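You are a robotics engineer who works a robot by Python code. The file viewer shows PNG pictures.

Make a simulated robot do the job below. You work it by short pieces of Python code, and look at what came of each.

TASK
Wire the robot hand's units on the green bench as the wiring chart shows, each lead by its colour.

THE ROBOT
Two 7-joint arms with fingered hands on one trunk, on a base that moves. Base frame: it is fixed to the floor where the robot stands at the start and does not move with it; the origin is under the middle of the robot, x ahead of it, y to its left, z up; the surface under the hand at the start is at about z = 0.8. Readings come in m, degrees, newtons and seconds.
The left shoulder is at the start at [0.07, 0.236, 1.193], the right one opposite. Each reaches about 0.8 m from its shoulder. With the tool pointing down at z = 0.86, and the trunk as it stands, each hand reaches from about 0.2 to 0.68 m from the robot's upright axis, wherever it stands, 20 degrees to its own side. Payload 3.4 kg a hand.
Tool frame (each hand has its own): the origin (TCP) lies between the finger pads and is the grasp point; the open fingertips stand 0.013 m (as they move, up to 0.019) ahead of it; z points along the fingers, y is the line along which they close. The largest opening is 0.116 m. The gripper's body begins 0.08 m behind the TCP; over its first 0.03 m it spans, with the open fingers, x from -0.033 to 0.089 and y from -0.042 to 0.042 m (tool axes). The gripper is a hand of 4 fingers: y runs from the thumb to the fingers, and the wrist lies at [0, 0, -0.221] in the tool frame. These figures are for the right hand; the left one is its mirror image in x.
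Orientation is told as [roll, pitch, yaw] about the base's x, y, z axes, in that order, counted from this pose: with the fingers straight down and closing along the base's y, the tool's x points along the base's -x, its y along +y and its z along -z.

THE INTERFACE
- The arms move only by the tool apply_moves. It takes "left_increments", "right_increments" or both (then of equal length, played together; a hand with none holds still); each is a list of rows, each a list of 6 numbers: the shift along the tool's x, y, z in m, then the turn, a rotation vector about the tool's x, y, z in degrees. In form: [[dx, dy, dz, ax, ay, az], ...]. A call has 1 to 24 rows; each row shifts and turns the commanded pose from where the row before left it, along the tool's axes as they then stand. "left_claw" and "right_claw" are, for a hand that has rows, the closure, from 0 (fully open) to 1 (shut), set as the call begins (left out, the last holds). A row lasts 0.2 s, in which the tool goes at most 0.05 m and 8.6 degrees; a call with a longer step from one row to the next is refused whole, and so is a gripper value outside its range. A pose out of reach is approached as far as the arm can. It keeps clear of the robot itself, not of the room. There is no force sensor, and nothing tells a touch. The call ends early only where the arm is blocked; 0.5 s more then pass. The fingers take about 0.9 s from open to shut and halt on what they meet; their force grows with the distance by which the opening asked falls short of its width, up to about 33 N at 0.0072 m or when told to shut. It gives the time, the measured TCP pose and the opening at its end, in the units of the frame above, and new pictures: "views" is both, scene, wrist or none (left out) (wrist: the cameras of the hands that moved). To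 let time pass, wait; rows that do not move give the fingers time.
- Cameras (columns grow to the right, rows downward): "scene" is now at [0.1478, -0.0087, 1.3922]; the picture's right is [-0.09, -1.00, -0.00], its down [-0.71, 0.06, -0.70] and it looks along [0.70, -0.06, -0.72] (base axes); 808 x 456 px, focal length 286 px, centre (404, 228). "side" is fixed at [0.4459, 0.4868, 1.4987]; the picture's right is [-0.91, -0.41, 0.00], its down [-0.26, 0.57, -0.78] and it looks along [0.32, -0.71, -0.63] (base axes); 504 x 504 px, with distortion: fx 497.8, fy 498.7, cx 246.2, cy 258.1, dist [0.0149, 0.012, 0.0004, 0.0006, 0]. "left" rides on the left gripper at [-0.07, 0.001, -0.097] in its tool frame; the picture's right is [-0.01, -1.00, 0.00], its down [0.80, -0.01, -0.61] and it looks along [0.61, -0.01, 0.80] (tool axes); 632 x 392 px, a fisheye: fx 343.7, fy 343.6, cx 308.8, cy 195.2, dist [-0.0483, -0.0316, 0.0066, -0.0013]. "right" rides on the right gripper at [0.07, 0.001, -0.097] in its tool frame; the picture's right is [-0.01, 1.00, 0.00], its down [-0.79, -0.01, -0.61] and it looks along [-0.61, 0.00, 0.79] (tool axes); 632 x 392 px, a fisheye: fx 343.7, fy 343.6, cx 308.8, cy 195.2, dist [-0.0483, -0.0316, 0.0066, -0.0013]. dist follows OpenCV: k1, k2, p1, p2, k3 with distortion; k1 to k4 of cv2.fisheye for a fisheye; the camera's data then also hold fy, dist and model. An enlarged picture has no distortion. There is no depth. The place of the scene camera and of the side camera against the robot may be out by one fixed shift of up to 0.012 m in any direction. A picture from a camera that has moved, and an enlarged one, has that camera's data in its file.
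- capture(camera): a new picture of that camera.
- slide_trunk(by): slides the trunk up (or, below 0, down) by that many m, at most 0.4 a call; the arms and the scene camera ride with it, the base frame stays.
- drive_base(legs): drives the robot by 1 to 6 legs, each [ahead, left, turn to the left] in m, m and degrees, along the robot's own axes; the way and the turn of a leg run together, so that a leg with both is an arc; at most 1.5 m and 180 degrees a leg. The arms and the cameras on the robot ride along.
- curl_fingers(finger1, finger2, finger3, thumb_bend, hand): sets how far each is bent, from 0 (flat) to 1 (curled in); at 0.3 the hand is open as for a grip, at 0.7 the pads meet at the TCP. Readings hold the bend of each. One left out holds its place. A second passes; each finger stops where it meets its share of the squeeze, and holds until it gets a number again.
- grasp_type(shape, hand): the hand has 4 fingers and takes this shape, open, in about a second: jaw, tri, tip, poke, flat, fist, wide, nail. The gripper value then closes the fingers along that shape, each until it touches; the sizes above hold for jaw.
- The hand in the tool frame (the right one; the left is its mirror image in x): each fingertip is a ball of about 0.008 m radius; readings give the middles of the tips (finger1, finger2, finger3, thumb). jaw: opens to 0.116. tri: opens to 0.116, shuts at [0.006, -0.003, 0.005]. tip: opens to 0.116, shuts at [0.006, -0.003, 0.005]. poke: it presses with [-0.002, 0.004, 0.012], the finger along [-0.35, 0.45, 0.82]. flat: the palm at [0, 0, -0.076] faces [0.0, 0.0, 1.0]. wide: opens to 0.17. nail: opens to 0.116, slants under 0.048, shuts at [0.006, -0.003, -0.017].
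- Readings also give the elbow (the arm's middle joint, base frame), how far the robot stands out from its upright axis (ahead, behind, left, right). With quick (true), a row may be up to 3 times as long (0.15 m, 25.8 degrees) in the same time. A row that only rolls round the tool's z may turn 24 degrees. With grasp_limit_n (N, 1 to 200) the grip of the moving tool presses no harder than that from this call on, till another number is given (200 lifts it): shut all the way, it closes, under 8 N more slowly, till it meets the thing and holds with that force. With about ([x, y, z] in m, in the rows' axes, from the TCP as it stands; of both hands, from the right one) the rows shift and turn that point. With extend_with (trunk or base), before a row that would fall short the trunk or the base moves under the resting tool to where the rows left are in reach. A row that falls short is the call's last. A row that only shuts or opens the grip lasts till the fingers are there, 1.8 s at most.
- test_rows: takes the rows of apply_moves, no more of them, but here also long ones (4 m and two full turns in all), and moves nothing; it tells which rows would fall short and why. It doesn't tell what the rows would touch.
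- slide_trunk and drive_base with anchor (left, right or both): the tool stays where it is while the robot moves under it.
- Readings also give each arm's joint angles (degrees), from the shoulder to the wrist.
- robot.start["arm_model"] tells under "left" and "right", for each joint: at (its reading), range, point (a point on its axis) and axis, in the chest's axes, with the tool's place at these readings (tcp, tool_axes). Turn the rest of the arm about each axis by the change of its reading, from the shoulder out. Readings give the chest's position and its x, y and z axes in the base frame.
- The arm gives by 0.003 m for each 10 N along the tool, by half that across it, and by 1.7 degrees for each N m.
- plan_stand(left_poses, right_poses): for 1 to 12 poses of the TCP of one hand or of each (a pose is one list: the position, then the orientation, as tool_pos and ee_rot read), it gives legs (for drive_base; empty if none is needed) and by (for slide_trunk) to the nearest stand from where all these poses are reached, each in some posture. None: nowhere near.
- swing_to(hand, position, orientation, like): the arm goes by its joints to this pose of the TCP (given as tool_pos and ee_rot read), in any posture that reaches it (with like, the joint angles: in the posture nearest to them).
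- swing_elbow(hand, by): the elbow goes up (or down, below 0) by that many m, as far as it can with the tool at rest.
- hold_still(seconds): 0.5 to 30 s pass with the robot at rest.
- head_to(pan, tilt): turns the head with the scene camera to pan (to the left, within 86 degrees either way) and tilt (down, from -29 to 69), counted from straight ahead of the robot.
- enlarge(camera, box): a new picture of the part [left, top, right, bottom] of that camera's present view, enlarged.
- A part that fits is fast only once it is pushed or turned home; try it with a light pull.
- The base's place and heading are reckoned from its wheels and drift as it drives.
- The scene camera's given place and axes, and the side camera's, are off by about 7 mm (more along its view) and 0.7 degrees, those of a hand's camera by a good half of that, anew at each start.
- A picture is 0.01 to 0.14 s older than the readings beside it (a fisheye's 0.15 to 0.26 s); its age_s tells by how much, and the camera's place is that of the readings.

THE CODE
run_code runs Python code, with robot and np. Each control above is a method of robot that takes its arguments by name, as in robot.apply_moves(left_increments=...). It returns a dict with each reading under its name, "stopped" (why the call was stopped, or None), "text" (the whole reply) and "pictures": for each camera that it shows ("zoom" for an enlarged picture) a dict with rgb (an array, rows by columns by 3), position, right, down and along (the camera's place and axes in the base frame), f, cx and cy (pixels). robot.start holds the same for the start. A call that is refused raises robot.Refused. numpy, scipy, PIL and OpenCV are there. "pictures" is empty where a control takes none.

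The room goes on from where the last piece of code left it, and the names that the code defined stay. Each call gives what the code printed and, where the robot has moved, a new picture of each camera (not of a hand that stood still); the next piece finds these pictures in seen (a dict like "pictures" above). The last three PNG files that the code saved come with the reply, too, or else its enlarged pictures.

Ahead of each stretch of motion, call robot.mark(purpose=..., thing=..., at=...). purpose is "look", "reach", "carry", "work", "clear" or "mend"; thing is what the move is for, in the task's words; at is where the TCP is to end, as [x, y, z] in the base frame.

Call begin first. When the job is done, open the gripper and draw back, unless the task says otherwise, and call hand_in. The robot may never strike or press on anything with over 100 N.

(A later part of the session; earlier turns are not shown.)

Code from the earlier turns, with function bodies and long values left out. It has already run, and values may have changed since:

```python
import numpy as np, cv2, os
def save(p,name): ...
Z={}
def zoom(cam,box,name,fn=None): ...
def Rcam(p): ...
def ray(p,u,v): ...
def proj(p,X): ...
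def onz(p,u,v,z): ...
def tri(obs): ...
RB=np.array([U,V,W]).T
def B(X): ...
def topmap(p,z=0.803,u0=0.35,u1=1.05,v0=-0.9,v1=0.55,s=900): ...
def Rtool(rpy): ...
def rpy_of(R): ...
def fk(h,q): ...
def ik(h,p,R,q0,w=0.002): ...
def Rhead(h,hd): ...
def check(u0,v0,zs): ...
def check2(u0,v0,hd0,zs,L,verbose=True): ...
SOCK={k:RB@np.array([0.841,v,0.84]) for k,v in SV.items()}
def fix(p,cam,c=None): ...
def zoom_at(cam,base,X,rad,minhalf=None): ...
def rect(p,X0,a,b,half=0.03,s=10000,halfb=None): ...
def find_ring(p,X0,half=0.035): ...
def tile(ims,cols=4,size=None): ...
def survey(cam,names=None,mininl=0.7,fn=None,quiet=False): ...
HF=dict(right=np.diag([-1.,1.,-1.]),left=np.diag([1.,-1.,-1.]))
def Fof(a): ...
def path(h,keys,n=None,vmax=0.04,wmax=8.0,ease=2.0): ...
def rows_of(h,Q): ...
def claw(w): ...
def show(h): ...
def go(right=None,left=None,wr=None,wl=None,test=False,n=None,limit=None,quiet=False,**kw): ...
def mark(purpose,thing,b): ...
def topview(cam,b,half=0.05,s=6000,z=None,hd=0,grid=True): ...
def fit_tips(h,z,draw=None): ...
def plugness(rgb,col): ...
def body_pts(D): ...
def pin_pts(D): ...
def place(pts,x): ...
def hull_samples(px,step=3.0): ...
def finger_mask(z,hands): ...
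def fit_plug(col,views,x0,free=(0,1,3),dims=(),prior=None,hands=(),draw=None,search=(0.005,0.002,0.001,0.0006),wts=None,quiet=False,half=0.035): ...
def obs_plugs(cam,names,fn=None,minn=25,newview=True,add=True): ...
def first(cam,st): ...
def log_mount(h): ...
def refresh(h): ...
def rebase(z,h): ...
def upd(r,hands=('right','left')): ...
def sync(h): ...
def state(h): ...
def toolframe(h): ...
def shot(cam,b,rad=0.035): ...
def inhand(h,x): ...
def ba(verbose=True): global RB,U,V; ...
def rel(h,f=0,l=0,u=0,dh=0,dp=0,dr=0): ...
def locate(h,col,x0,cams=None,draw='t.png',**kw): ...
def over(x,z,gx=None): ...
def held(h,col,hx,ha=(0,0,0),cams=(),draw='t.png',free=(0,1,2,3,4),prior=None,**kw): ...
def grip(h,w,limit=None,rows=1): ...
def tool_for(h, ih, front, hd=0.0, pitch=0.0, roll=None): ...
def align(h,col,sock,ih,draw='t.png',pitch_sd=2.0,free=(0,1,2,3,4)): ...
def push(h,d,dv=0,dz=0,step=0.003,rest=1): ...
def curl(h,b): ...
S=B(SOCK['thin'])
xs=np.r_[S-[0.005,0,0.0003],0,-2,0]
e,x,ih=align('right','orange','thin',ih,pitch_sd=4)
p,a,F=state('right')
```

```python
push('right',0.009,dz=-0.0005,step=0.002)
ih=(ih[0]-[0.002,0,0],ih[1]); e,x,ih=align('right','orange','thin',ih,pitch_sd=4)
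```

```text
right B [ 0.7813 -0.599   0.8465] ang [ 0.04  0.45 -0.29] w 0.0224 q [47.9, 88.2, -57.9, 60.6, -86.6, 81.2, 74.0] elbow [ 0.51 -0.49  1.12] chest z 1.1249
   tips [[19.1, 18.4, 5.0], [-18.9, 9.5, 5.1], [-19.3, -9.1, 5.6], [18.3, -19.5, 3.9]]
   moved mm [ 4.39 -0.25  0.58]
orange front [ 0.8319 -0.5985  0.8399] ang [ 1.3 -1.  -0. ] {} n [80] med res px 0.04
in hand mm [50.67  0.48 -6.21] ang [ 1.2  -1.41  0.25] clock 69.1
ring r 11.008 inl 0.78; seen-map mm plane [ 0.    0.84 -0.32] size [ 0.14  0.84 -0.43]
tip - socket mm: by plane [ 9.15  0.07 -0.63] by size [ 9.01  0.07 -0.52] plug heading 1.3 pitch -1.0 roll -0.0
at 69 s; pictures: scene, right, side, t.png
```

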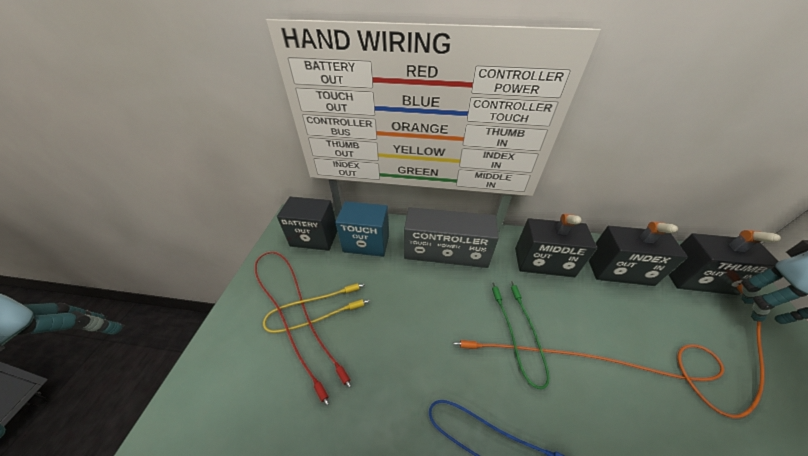

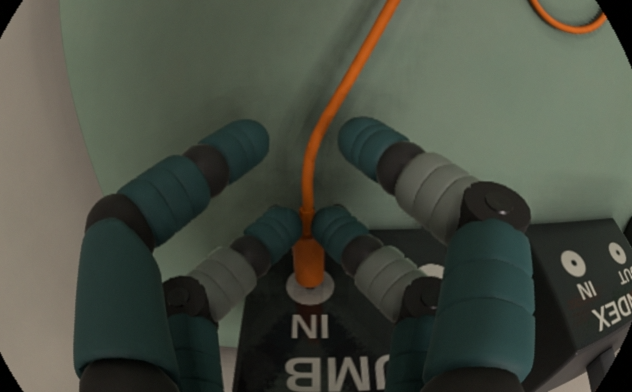

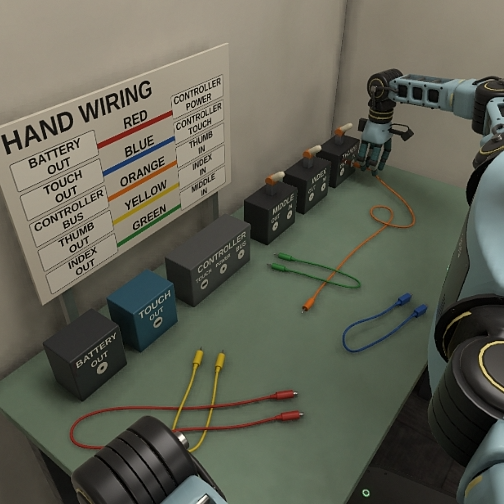

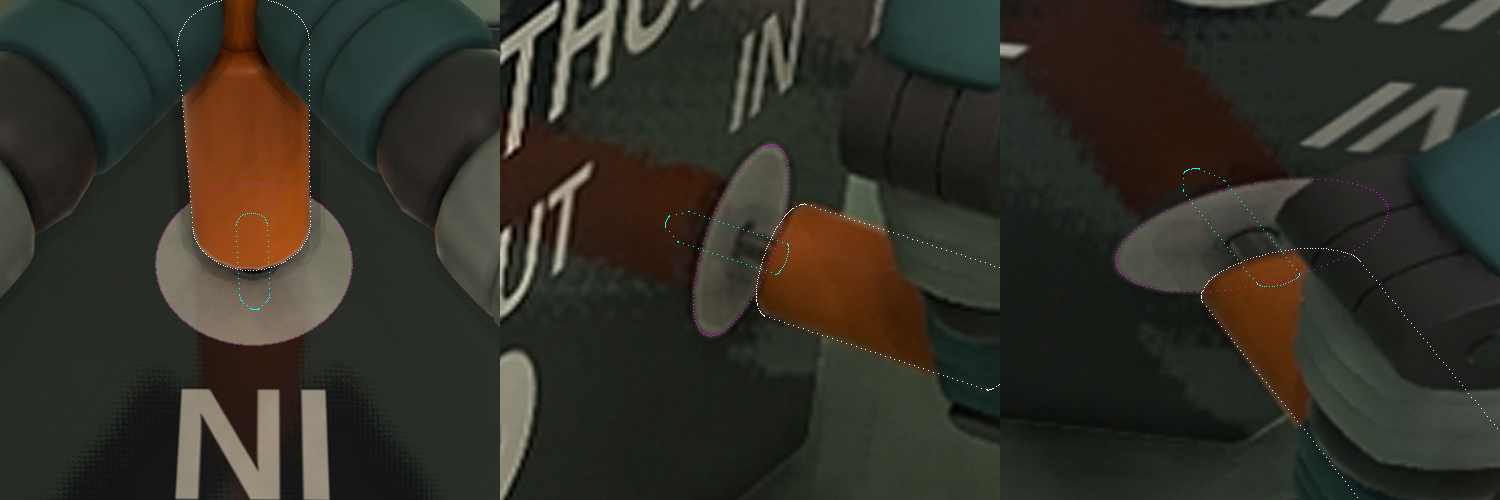

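```python
push('right',0.003,step=0.001,rest=2)
ih=(ih[0]-[0.0005,0,0],ih[1]); e,x,ih=align('right','orange','thin',ih,pitch_sd=4)
```

```text
right B [ 0.7823 -0.5992  0.8464] ang [ 0.04  0.59 -0.27] w 0.0224 q [48.2, 87.5, -57.6, 59.6, -87.2, 81.6, 73.7] elbow [ 0.51 -0.49  1.11] chest z 1.1247
   tips [[19.1, 18.4, 5.0], [-18.9, 9.5, 5.1], [-19.3, -9.1, 5.6], [18.3, -19.5, 3.9]]
   moved mm [ 0.94 -0.16 -0.14]
orange front [ 0.8324 -0.5984  0.84  ] ang [ 1.2 -1.6 -0. ] {} n [81] med res px 0.11
in hand mm [50.23  0.76 -5.88] ang [ 1.14 -2.19  0.25] clock 70.2
ring r 11.003 inl 0.78; seen-map mm plane [-0.    0.92 -0.29] size [ 0.2   0.91 -0.45]
tip - socket mm: by plane [ 9.63  0.1  -0.42] by size [ 9.43  0.1  -0.27] plug heading 1.2 pitch -1.6 roll -0.0
at 70 s; pictures: scene, side, t.png
```

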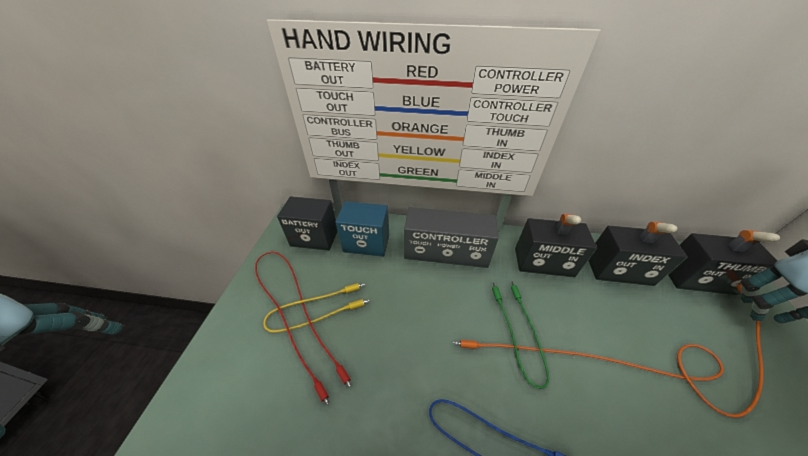

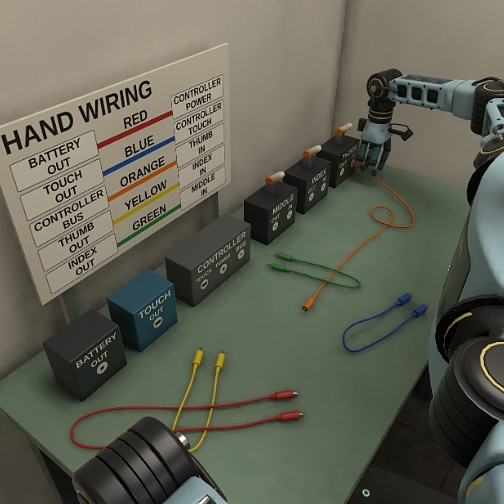

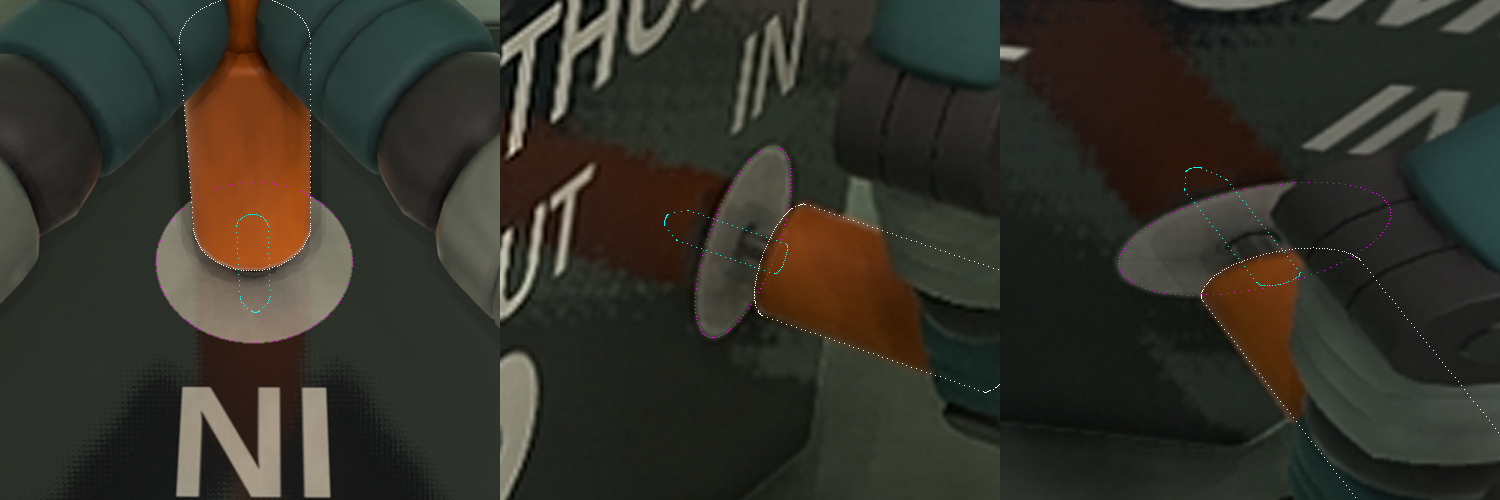

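```python
push('right',-0.0075,step=0.002,rest=2)
ih=(ih[0]+[0.003,0,0],ih[1]); e,x,ih=align('right','orange','thin',ih,pitch_sd=4,draw='t2.png')
push('right',-0.005,step=0.002,rest=2)
ih=(ih[0]+[0.001,0,0],ih[1]); e,x,ih=align('right','orange','thin',ih,pitch_sd=4)
```

```text
right B [ 0.7809 -0.5989  0.8462] ang [ 0.11  0.19 -0.32] w 0.0224 q [47.3, 89.4, -58.2, 62.0, -85.5, 80.3, 74.3] elbow [ 0.5  -0.49  1.12] chest z 1.1236
   tips [[19.1, 18.4, 5.0], [-18.5, 8.8, 4.8], [-19.3, -9.1, 5.6], [18.3, -19.5, 3.9]]
   moved mm [-1.4   0.24 -0.16]
orange front [ 0.8326 -0.5995  0.8395] ang [ 0.7 -1.  -0.1] {} n [81] med res px 0.21
in hand mm [51.72 -0.63 -6.53] ang [ 0.6  -1.2   0.25] clock 72.0
ring r 11.034 inl 0.78; seen-map mm plane [-0.   -0.19 -0.84] size [-0.16 -0.19 -0.72]
tip - socket mm: by plane [ 9.77 -0.   -0.48] by size [ 9.93 -0.   -0.6 ] plug heading 0.7 pitch -1.0 roll -0.1
right B [ 0.7769 -0.5983  0.8467] ang [ 0.14  0.06 -0.32] w 0.0224 q [46.6, 90.8, -58.8, 63.5, -84.3, 79.3, 74.6] elbow [ 0.5  -0.49  1.12] chest z 1.1254
   tips [[19.1, 18.4, 5.0], [-19.1, 8.1, 4.5], [-19.3, -9.1, 5.6], [18.3, -19.5, 3.9]]
   moved mm [-3.97  0.65  0.43]
orange front [ 0.8326 -0.5987  0.8401] ang [ 0.5 -1.5 -0.1] {} n [88] med res px 0.06
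in hand mm [55.76 -0.55 -6.53] ang [ 0.39 -1.61  0.25] clock 73.2
ring r 11.013 inl 0.78; seen-map mm plane [-0.    0.49 -0.23] size [ 0.08  0.49 -0.29]
tip - socket mm: by plane [ 9.85  0.03 -0.42] by size [ 9.77  0.03 -0.36] plug heading 0.5 pitch -1.5 roll -0.1
at 73 s; pictures: scene, right, side, t2.png, t.png
```

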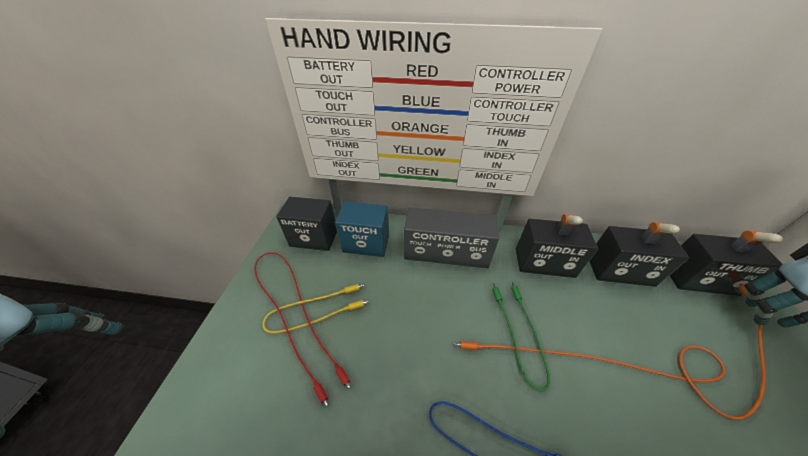

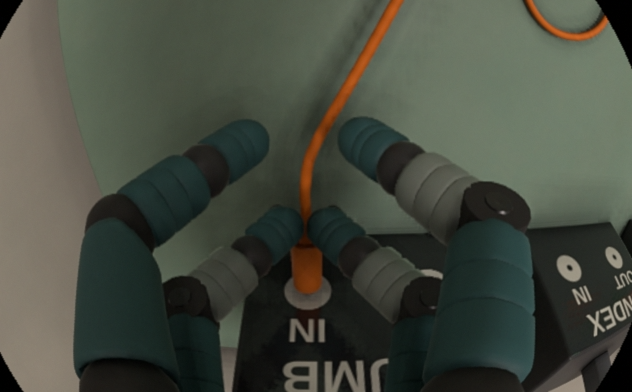

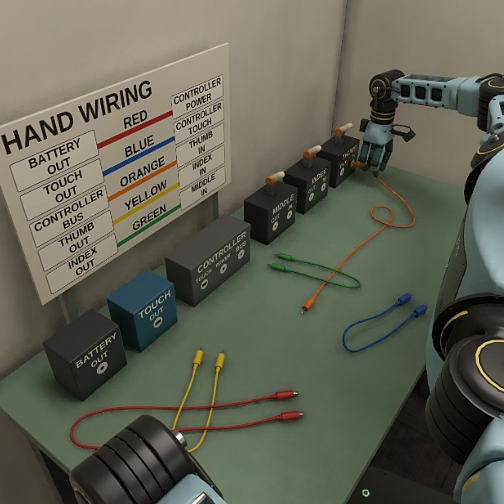

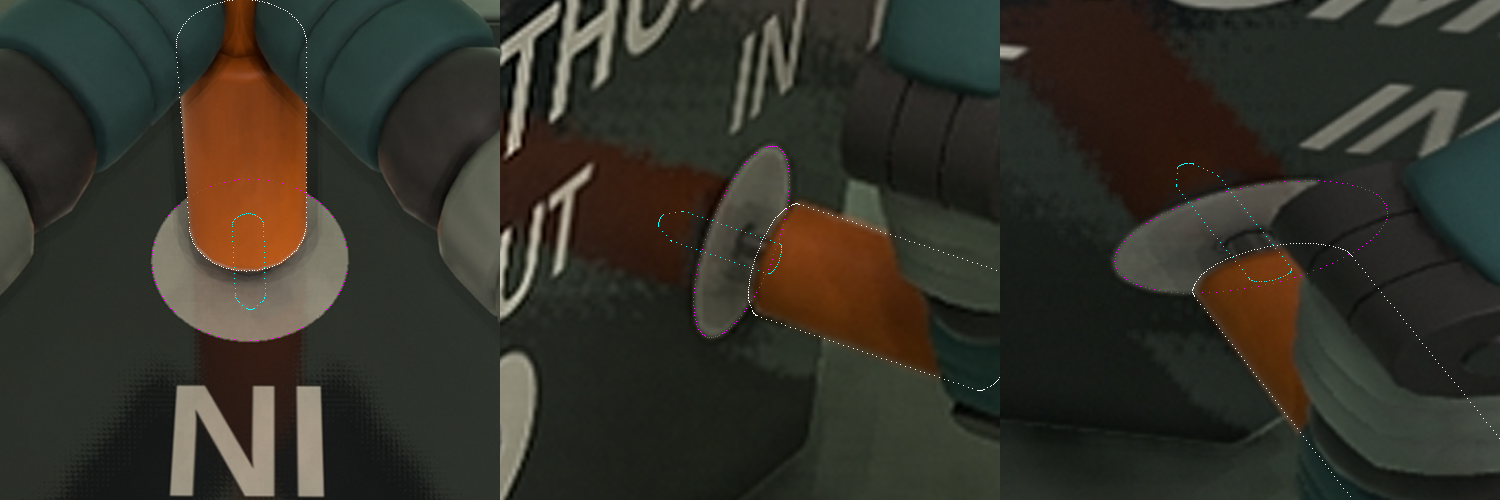

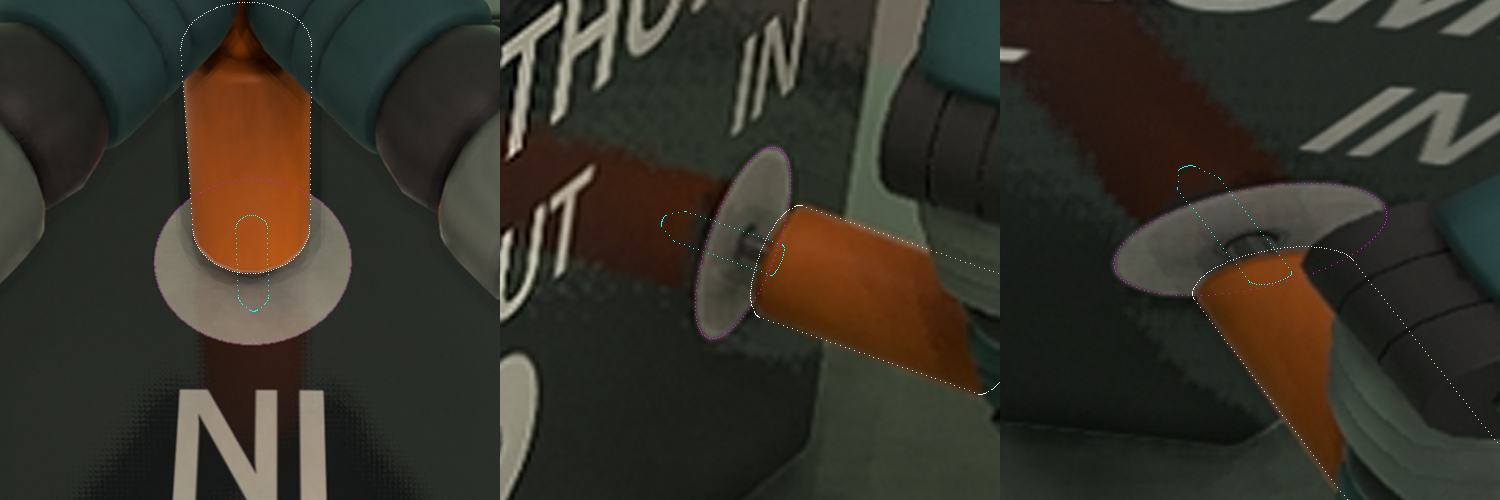

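```python
push('right',0.0095,dv=0.0005,dz=0.0008,step=0.002,rest=2)
ih=(ih[0]-[0.005,0,0],ih[1]); e,x,ih=align('right','orange','thin',ih,pitch_sd=4)
```

```text
right B [ 0.782  -0.5993  0.8472] ang [-0.02  0.36 -0.35] w 0.0224 q [47.6, 88.5, -57.6, 61.1, -86.4, 81.0, 74.3] elbow [ 0.5  -0.49  1.11] chest z 1.1248
   tips [[19.1, 18.4, 5.0], [-18.5, 8.9, 4.9], [-19.3, -8.5, 4.0], [18.3, -19.5, 3.9]]
   moved mm [ 5.07 -1.05  0.52]
orange front [ 0.8327 -0.5997  0.8396] ang [ 0.7 -2.2 -0.1] {} n [70] med res px 0.22
in hand mm [50.77 -0.28 -7.32] ang [ 0.74 -2.54  0.25] clock 75.2
ring r 10.989 inl 0.78; seen-map mm plane [ 0.   -0.45 -0.62] size [ 0.35 -0.46 -0.9 ]
tip - socket mm: by plane [ 9.88  0.08 -0.4 ] by size [ 9.53  0.09 -0.12] plug heading 0.7 pitch -2.2 roll -0.1
at 75 s; pictures: scene, right, side, t.png
```

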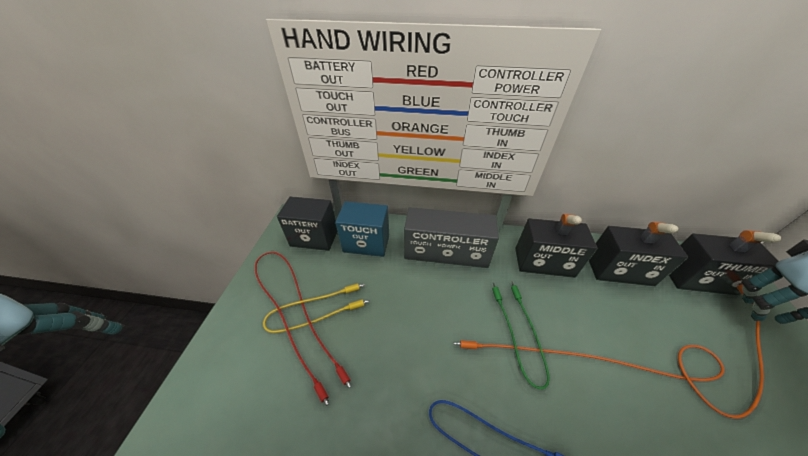

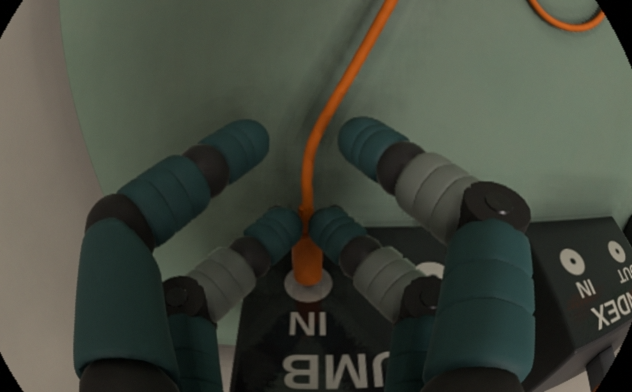

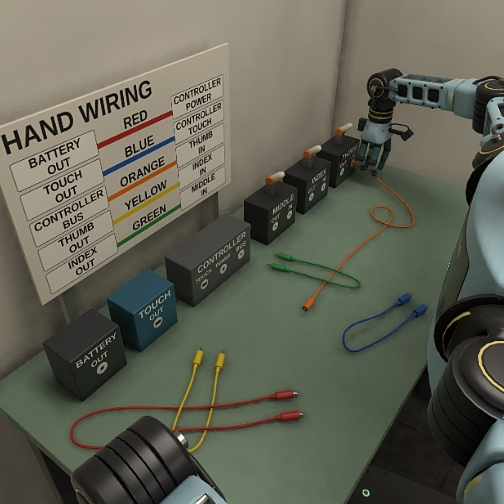

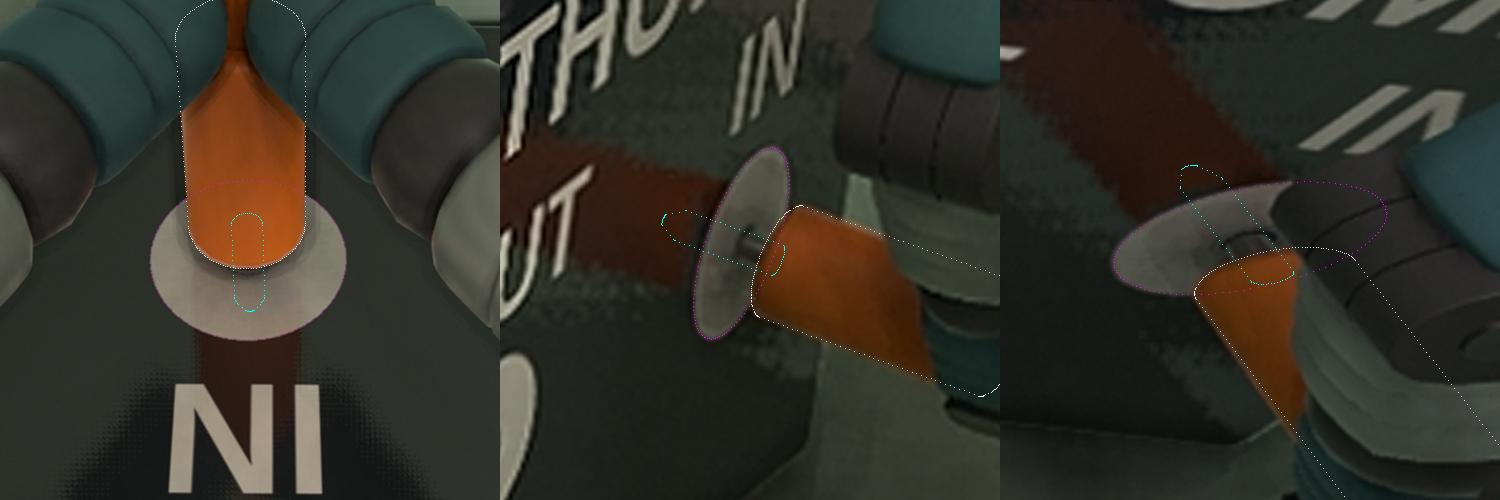

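```python
def rows_b(h,steps,rest=1):
    p,a,F=state(h); R=F@HF[h]; rows=[[float(t) for t in R.T@RB@(np.array(s)/1000)]+[0,0,0] for s in steps]
    b0=B(p); r=upd(robot.apply_moves(**{h+'_increments':rows+[[0.]*6]*rest})); show(h); print('   moved mm',((B(state(h)[0])-b0)*1000).round(2),'asked',np.sum(steps,0)); return r
rows_b('right',[[0.3,0.1,0.5]]*5,rest=2)
e,x,ih=align('right','orange','thin',ih,pitch_sd=4)
```

```text
right B [ 0.785  -0.5976  0.8511] ang [ 0.03  0.34 -0.32] w 0.0224 q [48.2, 88.1, -57.1, 60.7, -87.1, 81.8, 74.4] elbow [ 0.51 -0.49  1.12] chest z 1.1248
   tips [[19.1, 18.4, 5.0], [-19.0, 8.7, 3.6], [-19.3, -9.8, 5.1], [18.3, -19.5, 3.9]]
   moved mm [3.08 1.71 3.91] asked [1.5 0.5 2.5]
orange front [ 0.8343 -0.5974  0.817 ] ang [ 6.4 78.6 -0.1] {} n [61] med res px 0.31
in hand mm [ 49.43   0.34 -33.77] ang [ 7.67 78.23  1.3 ] clock 77.3
ring r 10.931 inl 0.78; seen-map mm plane [-0.    0.92  1.23] size [1.   0.89 0.41]
tip - socket mm: by plane [  0.23   1.07 -39.03] by size [ -0.77   1.09 -38.21] plug heading 6.4 pitch 78.6 roll -0.1
at 77 s; pictures: scene, right, side, t.png
```

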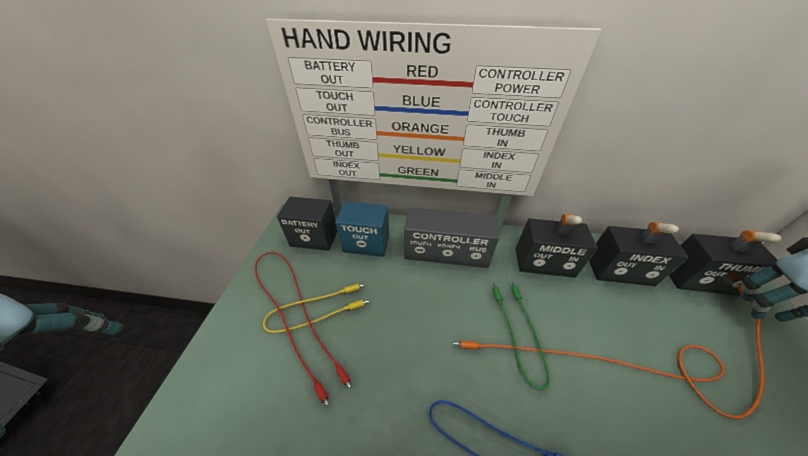

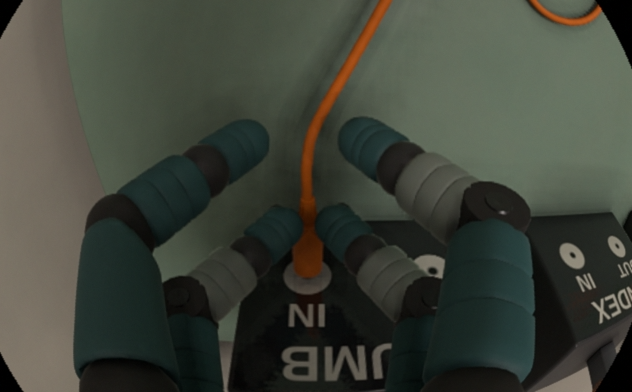

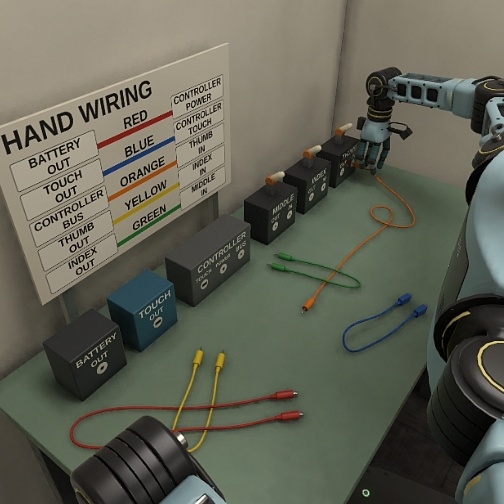

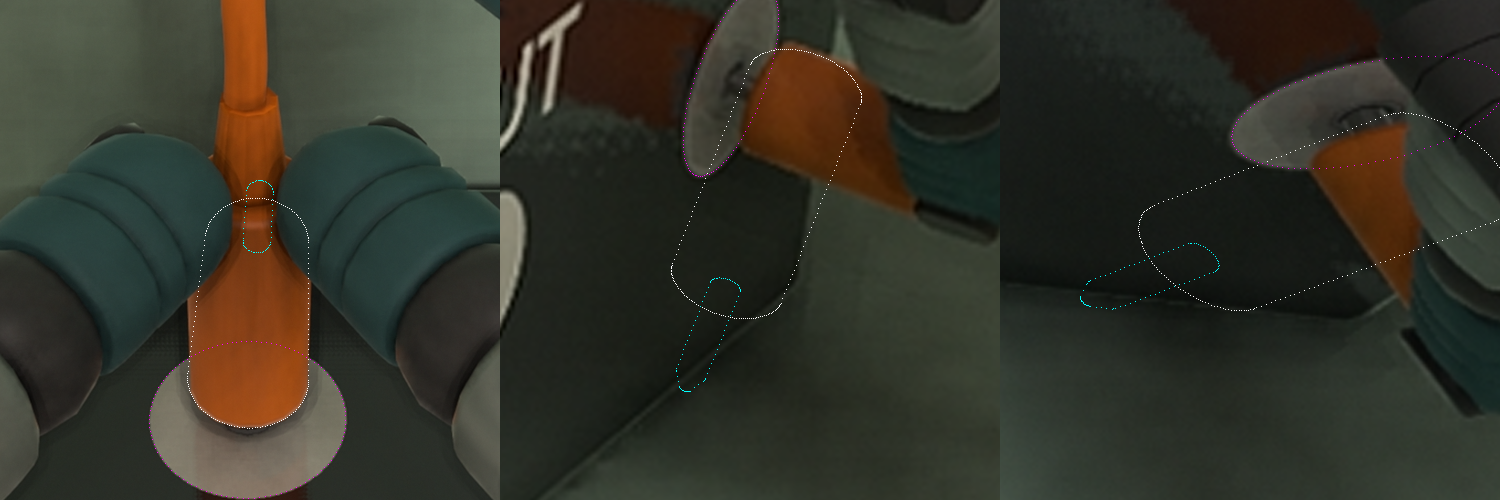

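```python
rows_b('right',[[-3,0,-0.5]]*2,rest=0)
curl('right',0.625)
xs=np.r_[B(SOCK['thin'])-[0.0042,0,0.0005],0.5,-2,0]; ih=inhand('right',xs)
e,x,ih=align('right','orange','thin',ih,pitch_sd=4)
save(shot('side',B(SOCK['thin'])-[0.015,0,0],0.01),'t2.png');save(shot('scene',B(SOCK['thin'])-[0.015,0,0],0.01),'t3.png')
```

```text
right B [ 0.7804 -0.5983  0.8485] ang [ 0.1   0.12 -0.31] w 0.0224 q [47.1, 89.7, -57.9, 62.4, -85.5, 80.4, 74.6] elbow [ 0.5  -0.49  1.12] chest z 1.1246
   tips [[19.1, 18.4, 5.0], [-19.5, 12.1, 7.2], [-19.1, -6.3, 4.1], [18.3, -19.5, 3.9]]
   moved mm [-4.61 -0.71 -2.61] asked [-6.  0. -1.]
right B [ 0.7811 -0.5976  0.8483] ang [ 0.14  0.27 -0.32] w 0.0224 q [47.1, 89.5, -57.9, 62.3, -85.6, 80.5, 74.6] elbow [ 0.5  -0.49  1.12] chest z 1.1246
   tips [[19.1, 18.4, 5.0], [-19.3, 18.8, 5.0], [-18.5, -20.7, 4.6], [18.3, -19.5, 3.9]]
orange front [ 0.8321 -0.5984  0.8413] ang [-0.4 -2.6  0. ] {} n [148] med res px 0.20
in hand mm [51.06 -0.85 -6.78] ang [-0.58 -2.89  0.32] clock 79.3
ring r 11.026 inl 0.78; seen-map mm plane [-0.    0.62  0.33] size [-0.06  0.62  0.38]
tip - socket mm: by plane [9.3  0.01 0.48] by size [9.37 0.01 0.43] plug heading -0.4 pitch -2.6 roll 0.0
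at 79 s; pictures: scene, right, side, t.png, t2.png, t3.png
```

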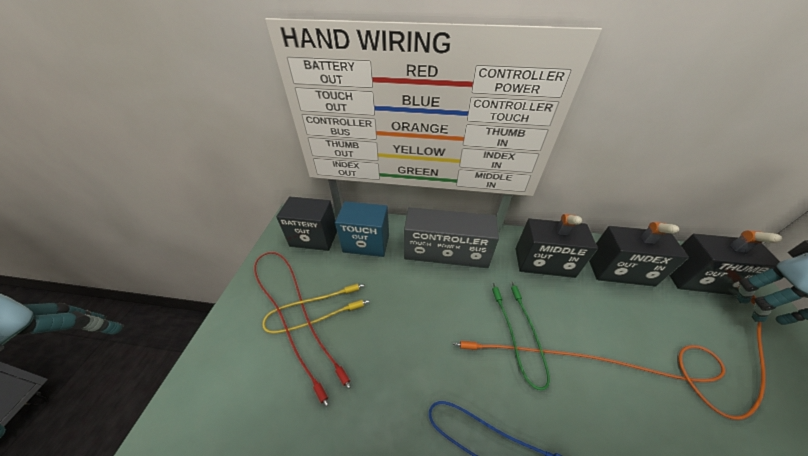

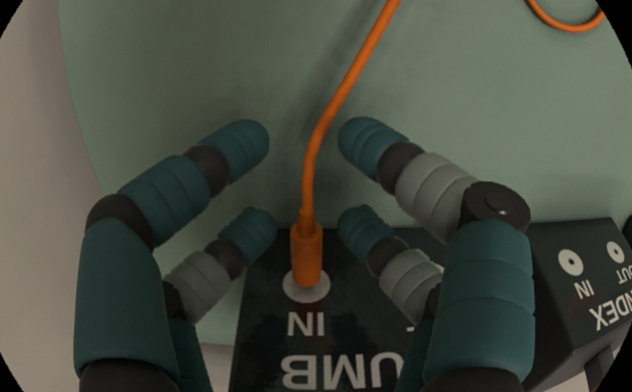

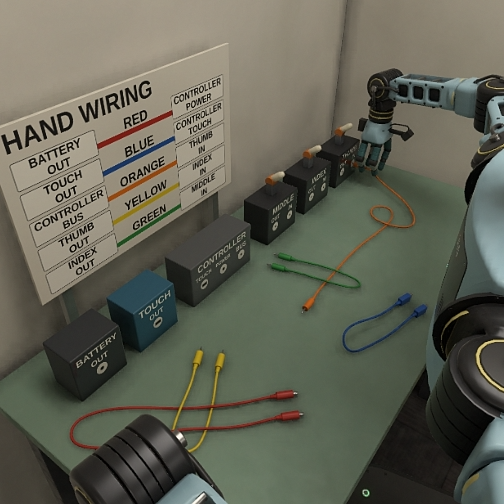

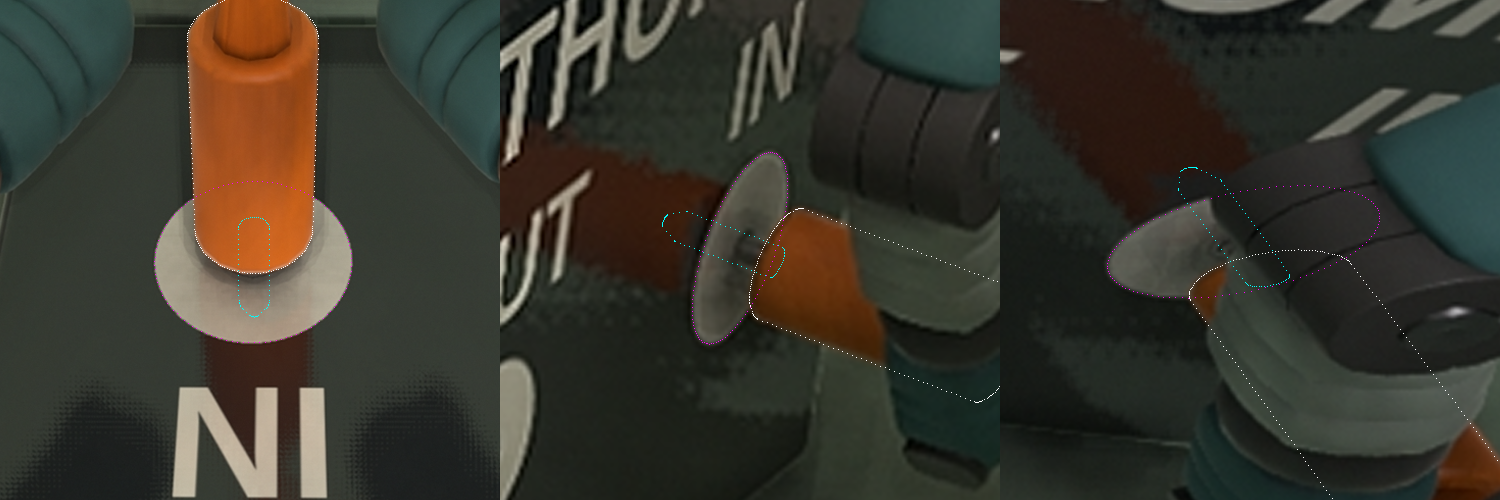

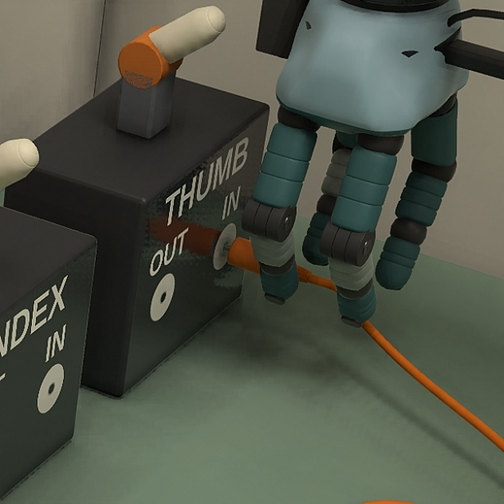

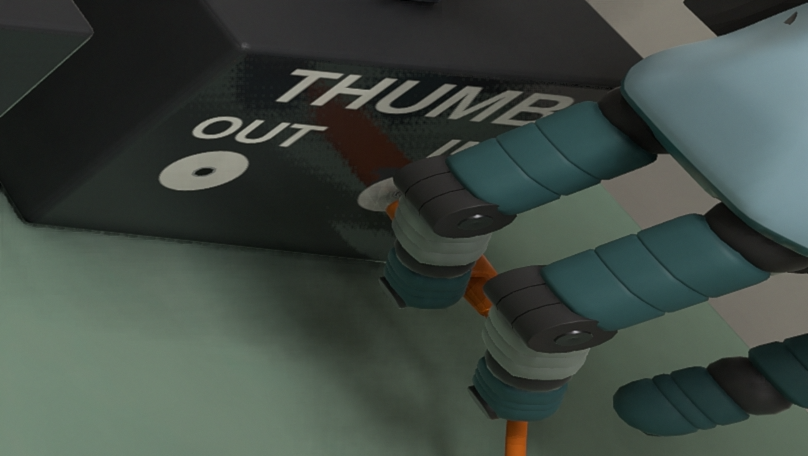

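```python
rows_b('right',[[-0.6,-0.3,-1.7]]*2,rest=0)
curl('right',0.70)
ih=inhand('right',x); e,x,ih=align('right','orange','thin',ih,pitch_sd=4)
p,a,F=state('right'); z=shot('right',B(p+F@[0.02,0,-0.005]),0.03); save(z,'t2.png')
zoom('right',[205,70,425,290],'h7'); tp2=fit_tips('right',rebase(Z['h7'],'right'),'t3.png')
```

```text
right B [ 0.7798 -0.599   0.8443] ang [ 0.06  0.29 -0.25] w 0.0224 q [46.7, 89.7, -58.2, 62.4, -85.2, 79.9, 74.5] elbow [ 0.5  -0.49  1.12] chest z 1.1246
   tips [[19.1, 18.4, 5.0], [-19.3, 18.8, 5.0], [-18.5, -20.7, 4.6], [18.3, -19.5, 3.9]]
   moved mm [-1.26 -1.33 -3.97] asked [-1.2 -0.6 -3.4]
right B [ 0.7796 -0.5991  0.8447] ang [ 0.06  0.26 -0.31] w 0.0224 q [46.7, 89.7, -58.2, 62.5, -85.2, 79.9, 74.5] elbow [ 0.5  -0.49  1.12] chest z 1.1246
   tips [[19.1, 18.4, 5.0], [-19.0, 9.3, 5.6], [-19.0, -8.6, 6.3], [18.3, -19.5, 3.9]]
orange front [ 0.8324 -0.5994  0.8399] ang [-0. -1.  0.] {} n [90] med res px 0.04
in hand mm [52.8  -0.39 -4.63] ang [-0.07 -1.28  0.31] clock 81.3
ring r 11.015 inl 0.77; seen-map mm plane [-0.   -0.33 -0.67] size [ 0.06 -0.33 -0.71]
tip - socket mm: by plane [ 9.59  0.02 -0.31] by size [ 9.53  0.02 -0.26] plug heading -0.0 pitch -1.0 roll 0.0
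tip [0.0191 0.0184 0.005 ] r mm 7.92 seen-read (tool) mm [-0.32 -0.52 -0.08] inl 0.95
tip [-0.019   0.0093  0.0056] r mm 9.05 seen-read (tool) mm [-0.22  1.05 -0.29] inl 0.43
tip [-0.019  -0.0086  0.0063] r mm 9.21 seen-read (tool) mm [-0.37 -2.7  -0.68] inl 0.49
tip [ 0.0183 -0.0195  0.0039] r mm 7.76 seen-read (tool) mm [0.42 0.23 0.29] inl 0.91
at 81 s; pictures: scene, side, t2.png, h7.png, t3.png
```

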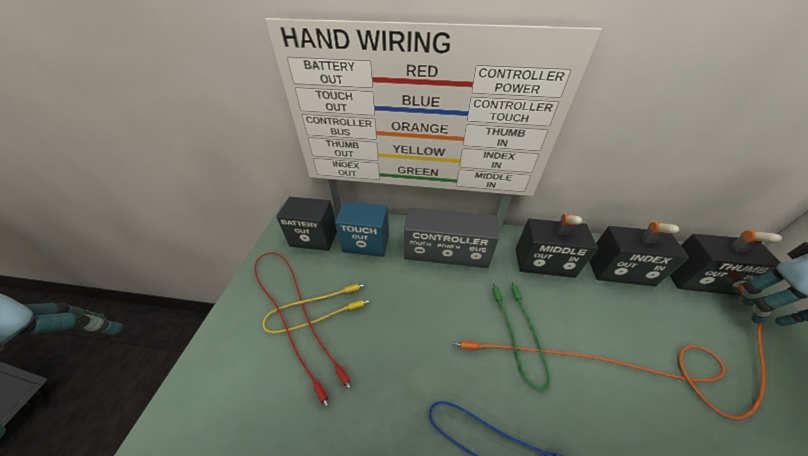

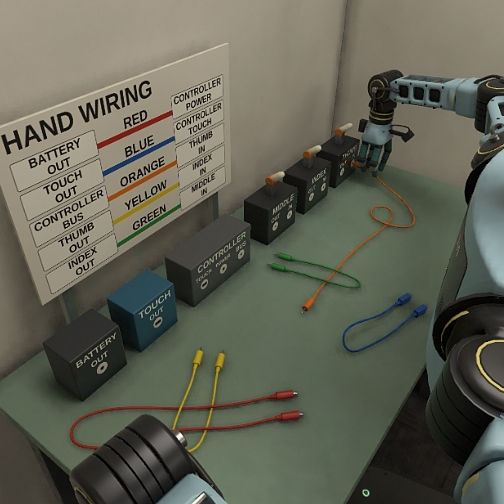

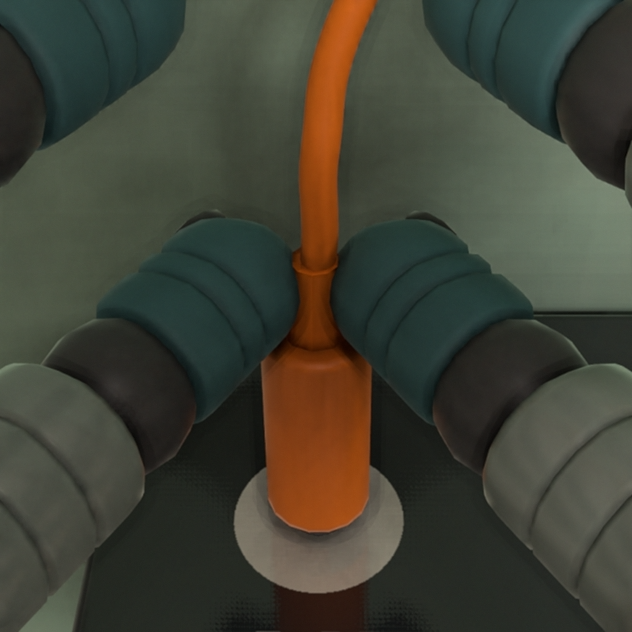

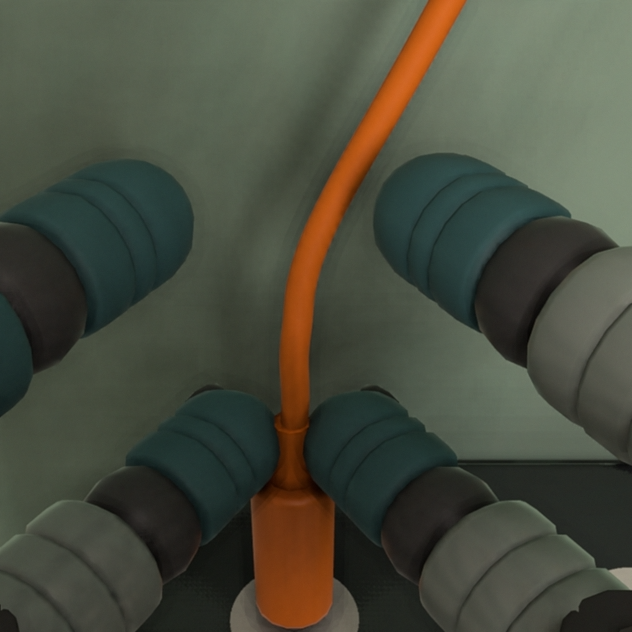

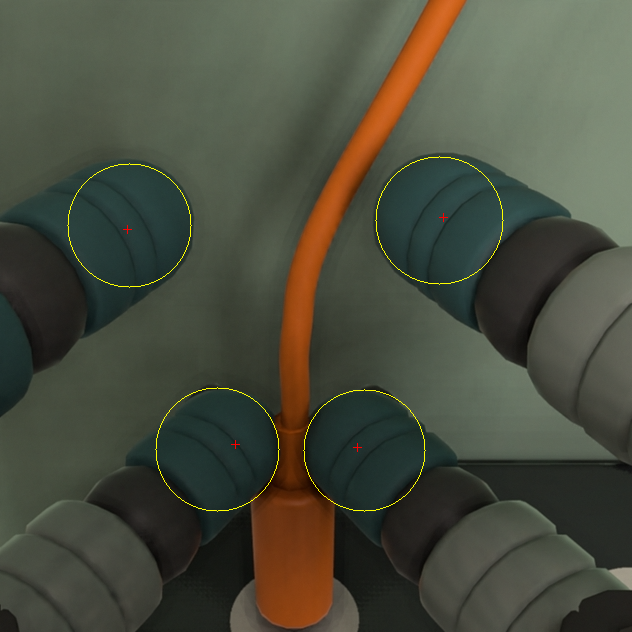

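```python
rows_b('right',[[1.5,0,0.05]]*5,rest=2)
ih=(ih[0]-[0.002,0,0],ih[1]); e,x,ih=align('right','orange','thin',ih,pitch_sd=2)
```

```text
right B [ 0.7833 -0.5992  0.8452] ang [-0.01  0.48 -0.34] w 0.0224 q [47.6, 87.7, -57.4, 60.1, -86.9, 81.3, 74.0] elbow [ 0.51 -0.49  1.11] chest z 1.1251
   tips [[19.1, 18.4, 5.0], [-19.3, 10.4, 5.0], [-19.1, -9.2, 5.3], [18.3, -19.5, 3.9]]
   moved mm [ 3.67 -0.14  0.42] asked [7.5  0.   0.25]
orange front [ 0.8331 -0.5991  0.8407] ang [ 0.8 -0.9 -0. ] {} n [87] med res px 0.02
in hand mm [49.83  0.15 -4.02] ang [ 0.82 -1.34  0.3 ] clock 82.9
ring r 10.963 inl 0.78; seen-map mm plane [0.   0.19 0.34] size [ 0.65  0.18 -0.16]
tip - socket mm: by plane [10.28  0.03 -0.5 ] by size [9.63 0.05 0.  ] plug heading 0.8 pitch -0.9 roll -0.0
at 83 s; pictures: scene, side, t.png
```

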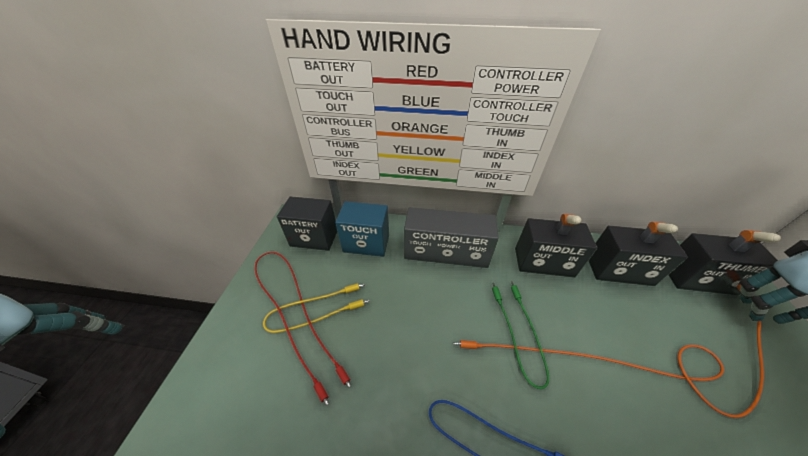

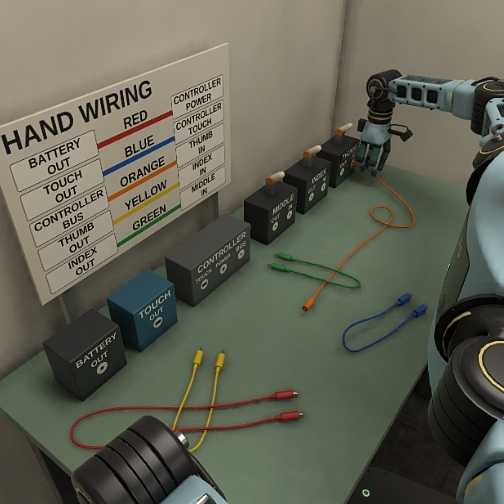

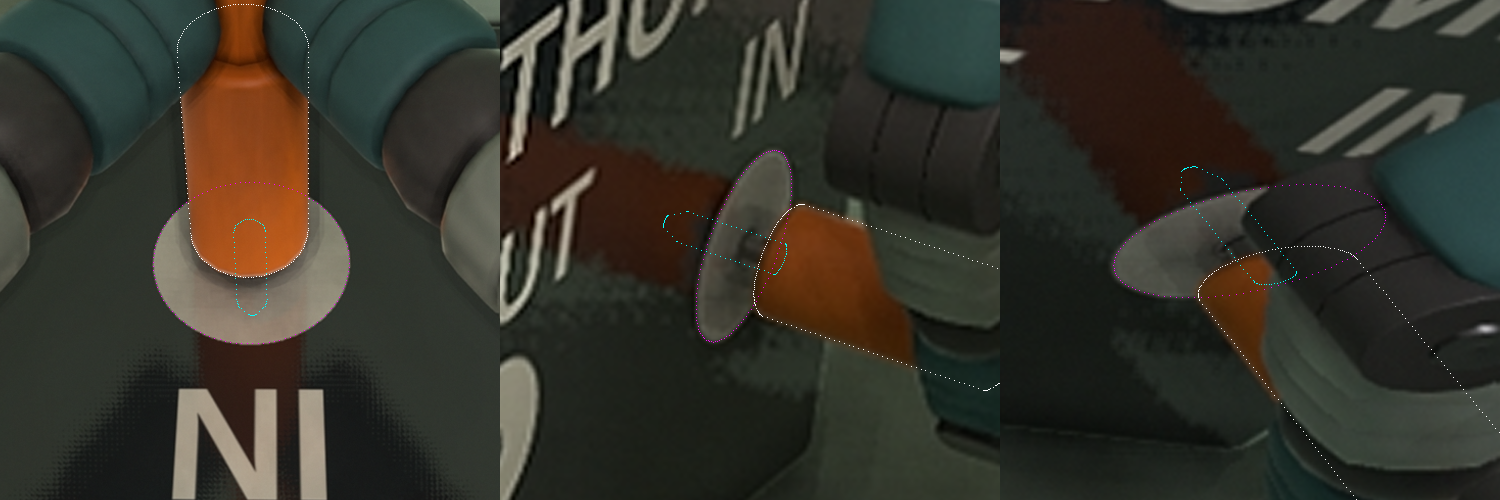

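```python
rows_b('right',[[1.0,0.1,0.1]]*3,rest=2)
e,x,ih=align('right','orange','thin',ih,pitch_sd=2)
```

```text
right B [ 0.7871 -0.5985  0.8464] ang [ 0.03  0.51 -0.34] w 0.0224 q [48.1, 86.9, -56.9, 59.3, -87.8, 81.8, 73.8] elbow [ 0.51 -0.49  1.11] chest z 1.1253
   tips [[19.1, 18.4, 5.0], [-19.3, 10.4, 5.0], [-19.1, -9.2, 5.3], [18.3, -19.5, 3.9]]
   moved mm [3.82 0.67 1.23] asked [3.  0.3 0.3]
orange front [ 0.8378 -0.5984  0.8406] ang [ 0.6  2.5 -0. ] {} n [85] med res px 0.19
in hand mm [50.77  0.14 -5.32] ang [0.57 1.97 0.3 ] clock 84.1
ring r 10.980 inl 0.76; seen-map mm plane [-0.    0.78  0.67] size [0.43 0.77 0.32]
tip - socket mm: by plane [15.01  0.08 -1.76] by size [14.57  0.09 -1.42] plug heading 0.6 pitch 2.5 roll -0.0
at 84 s; pictures: scene, right, side, t.png
```

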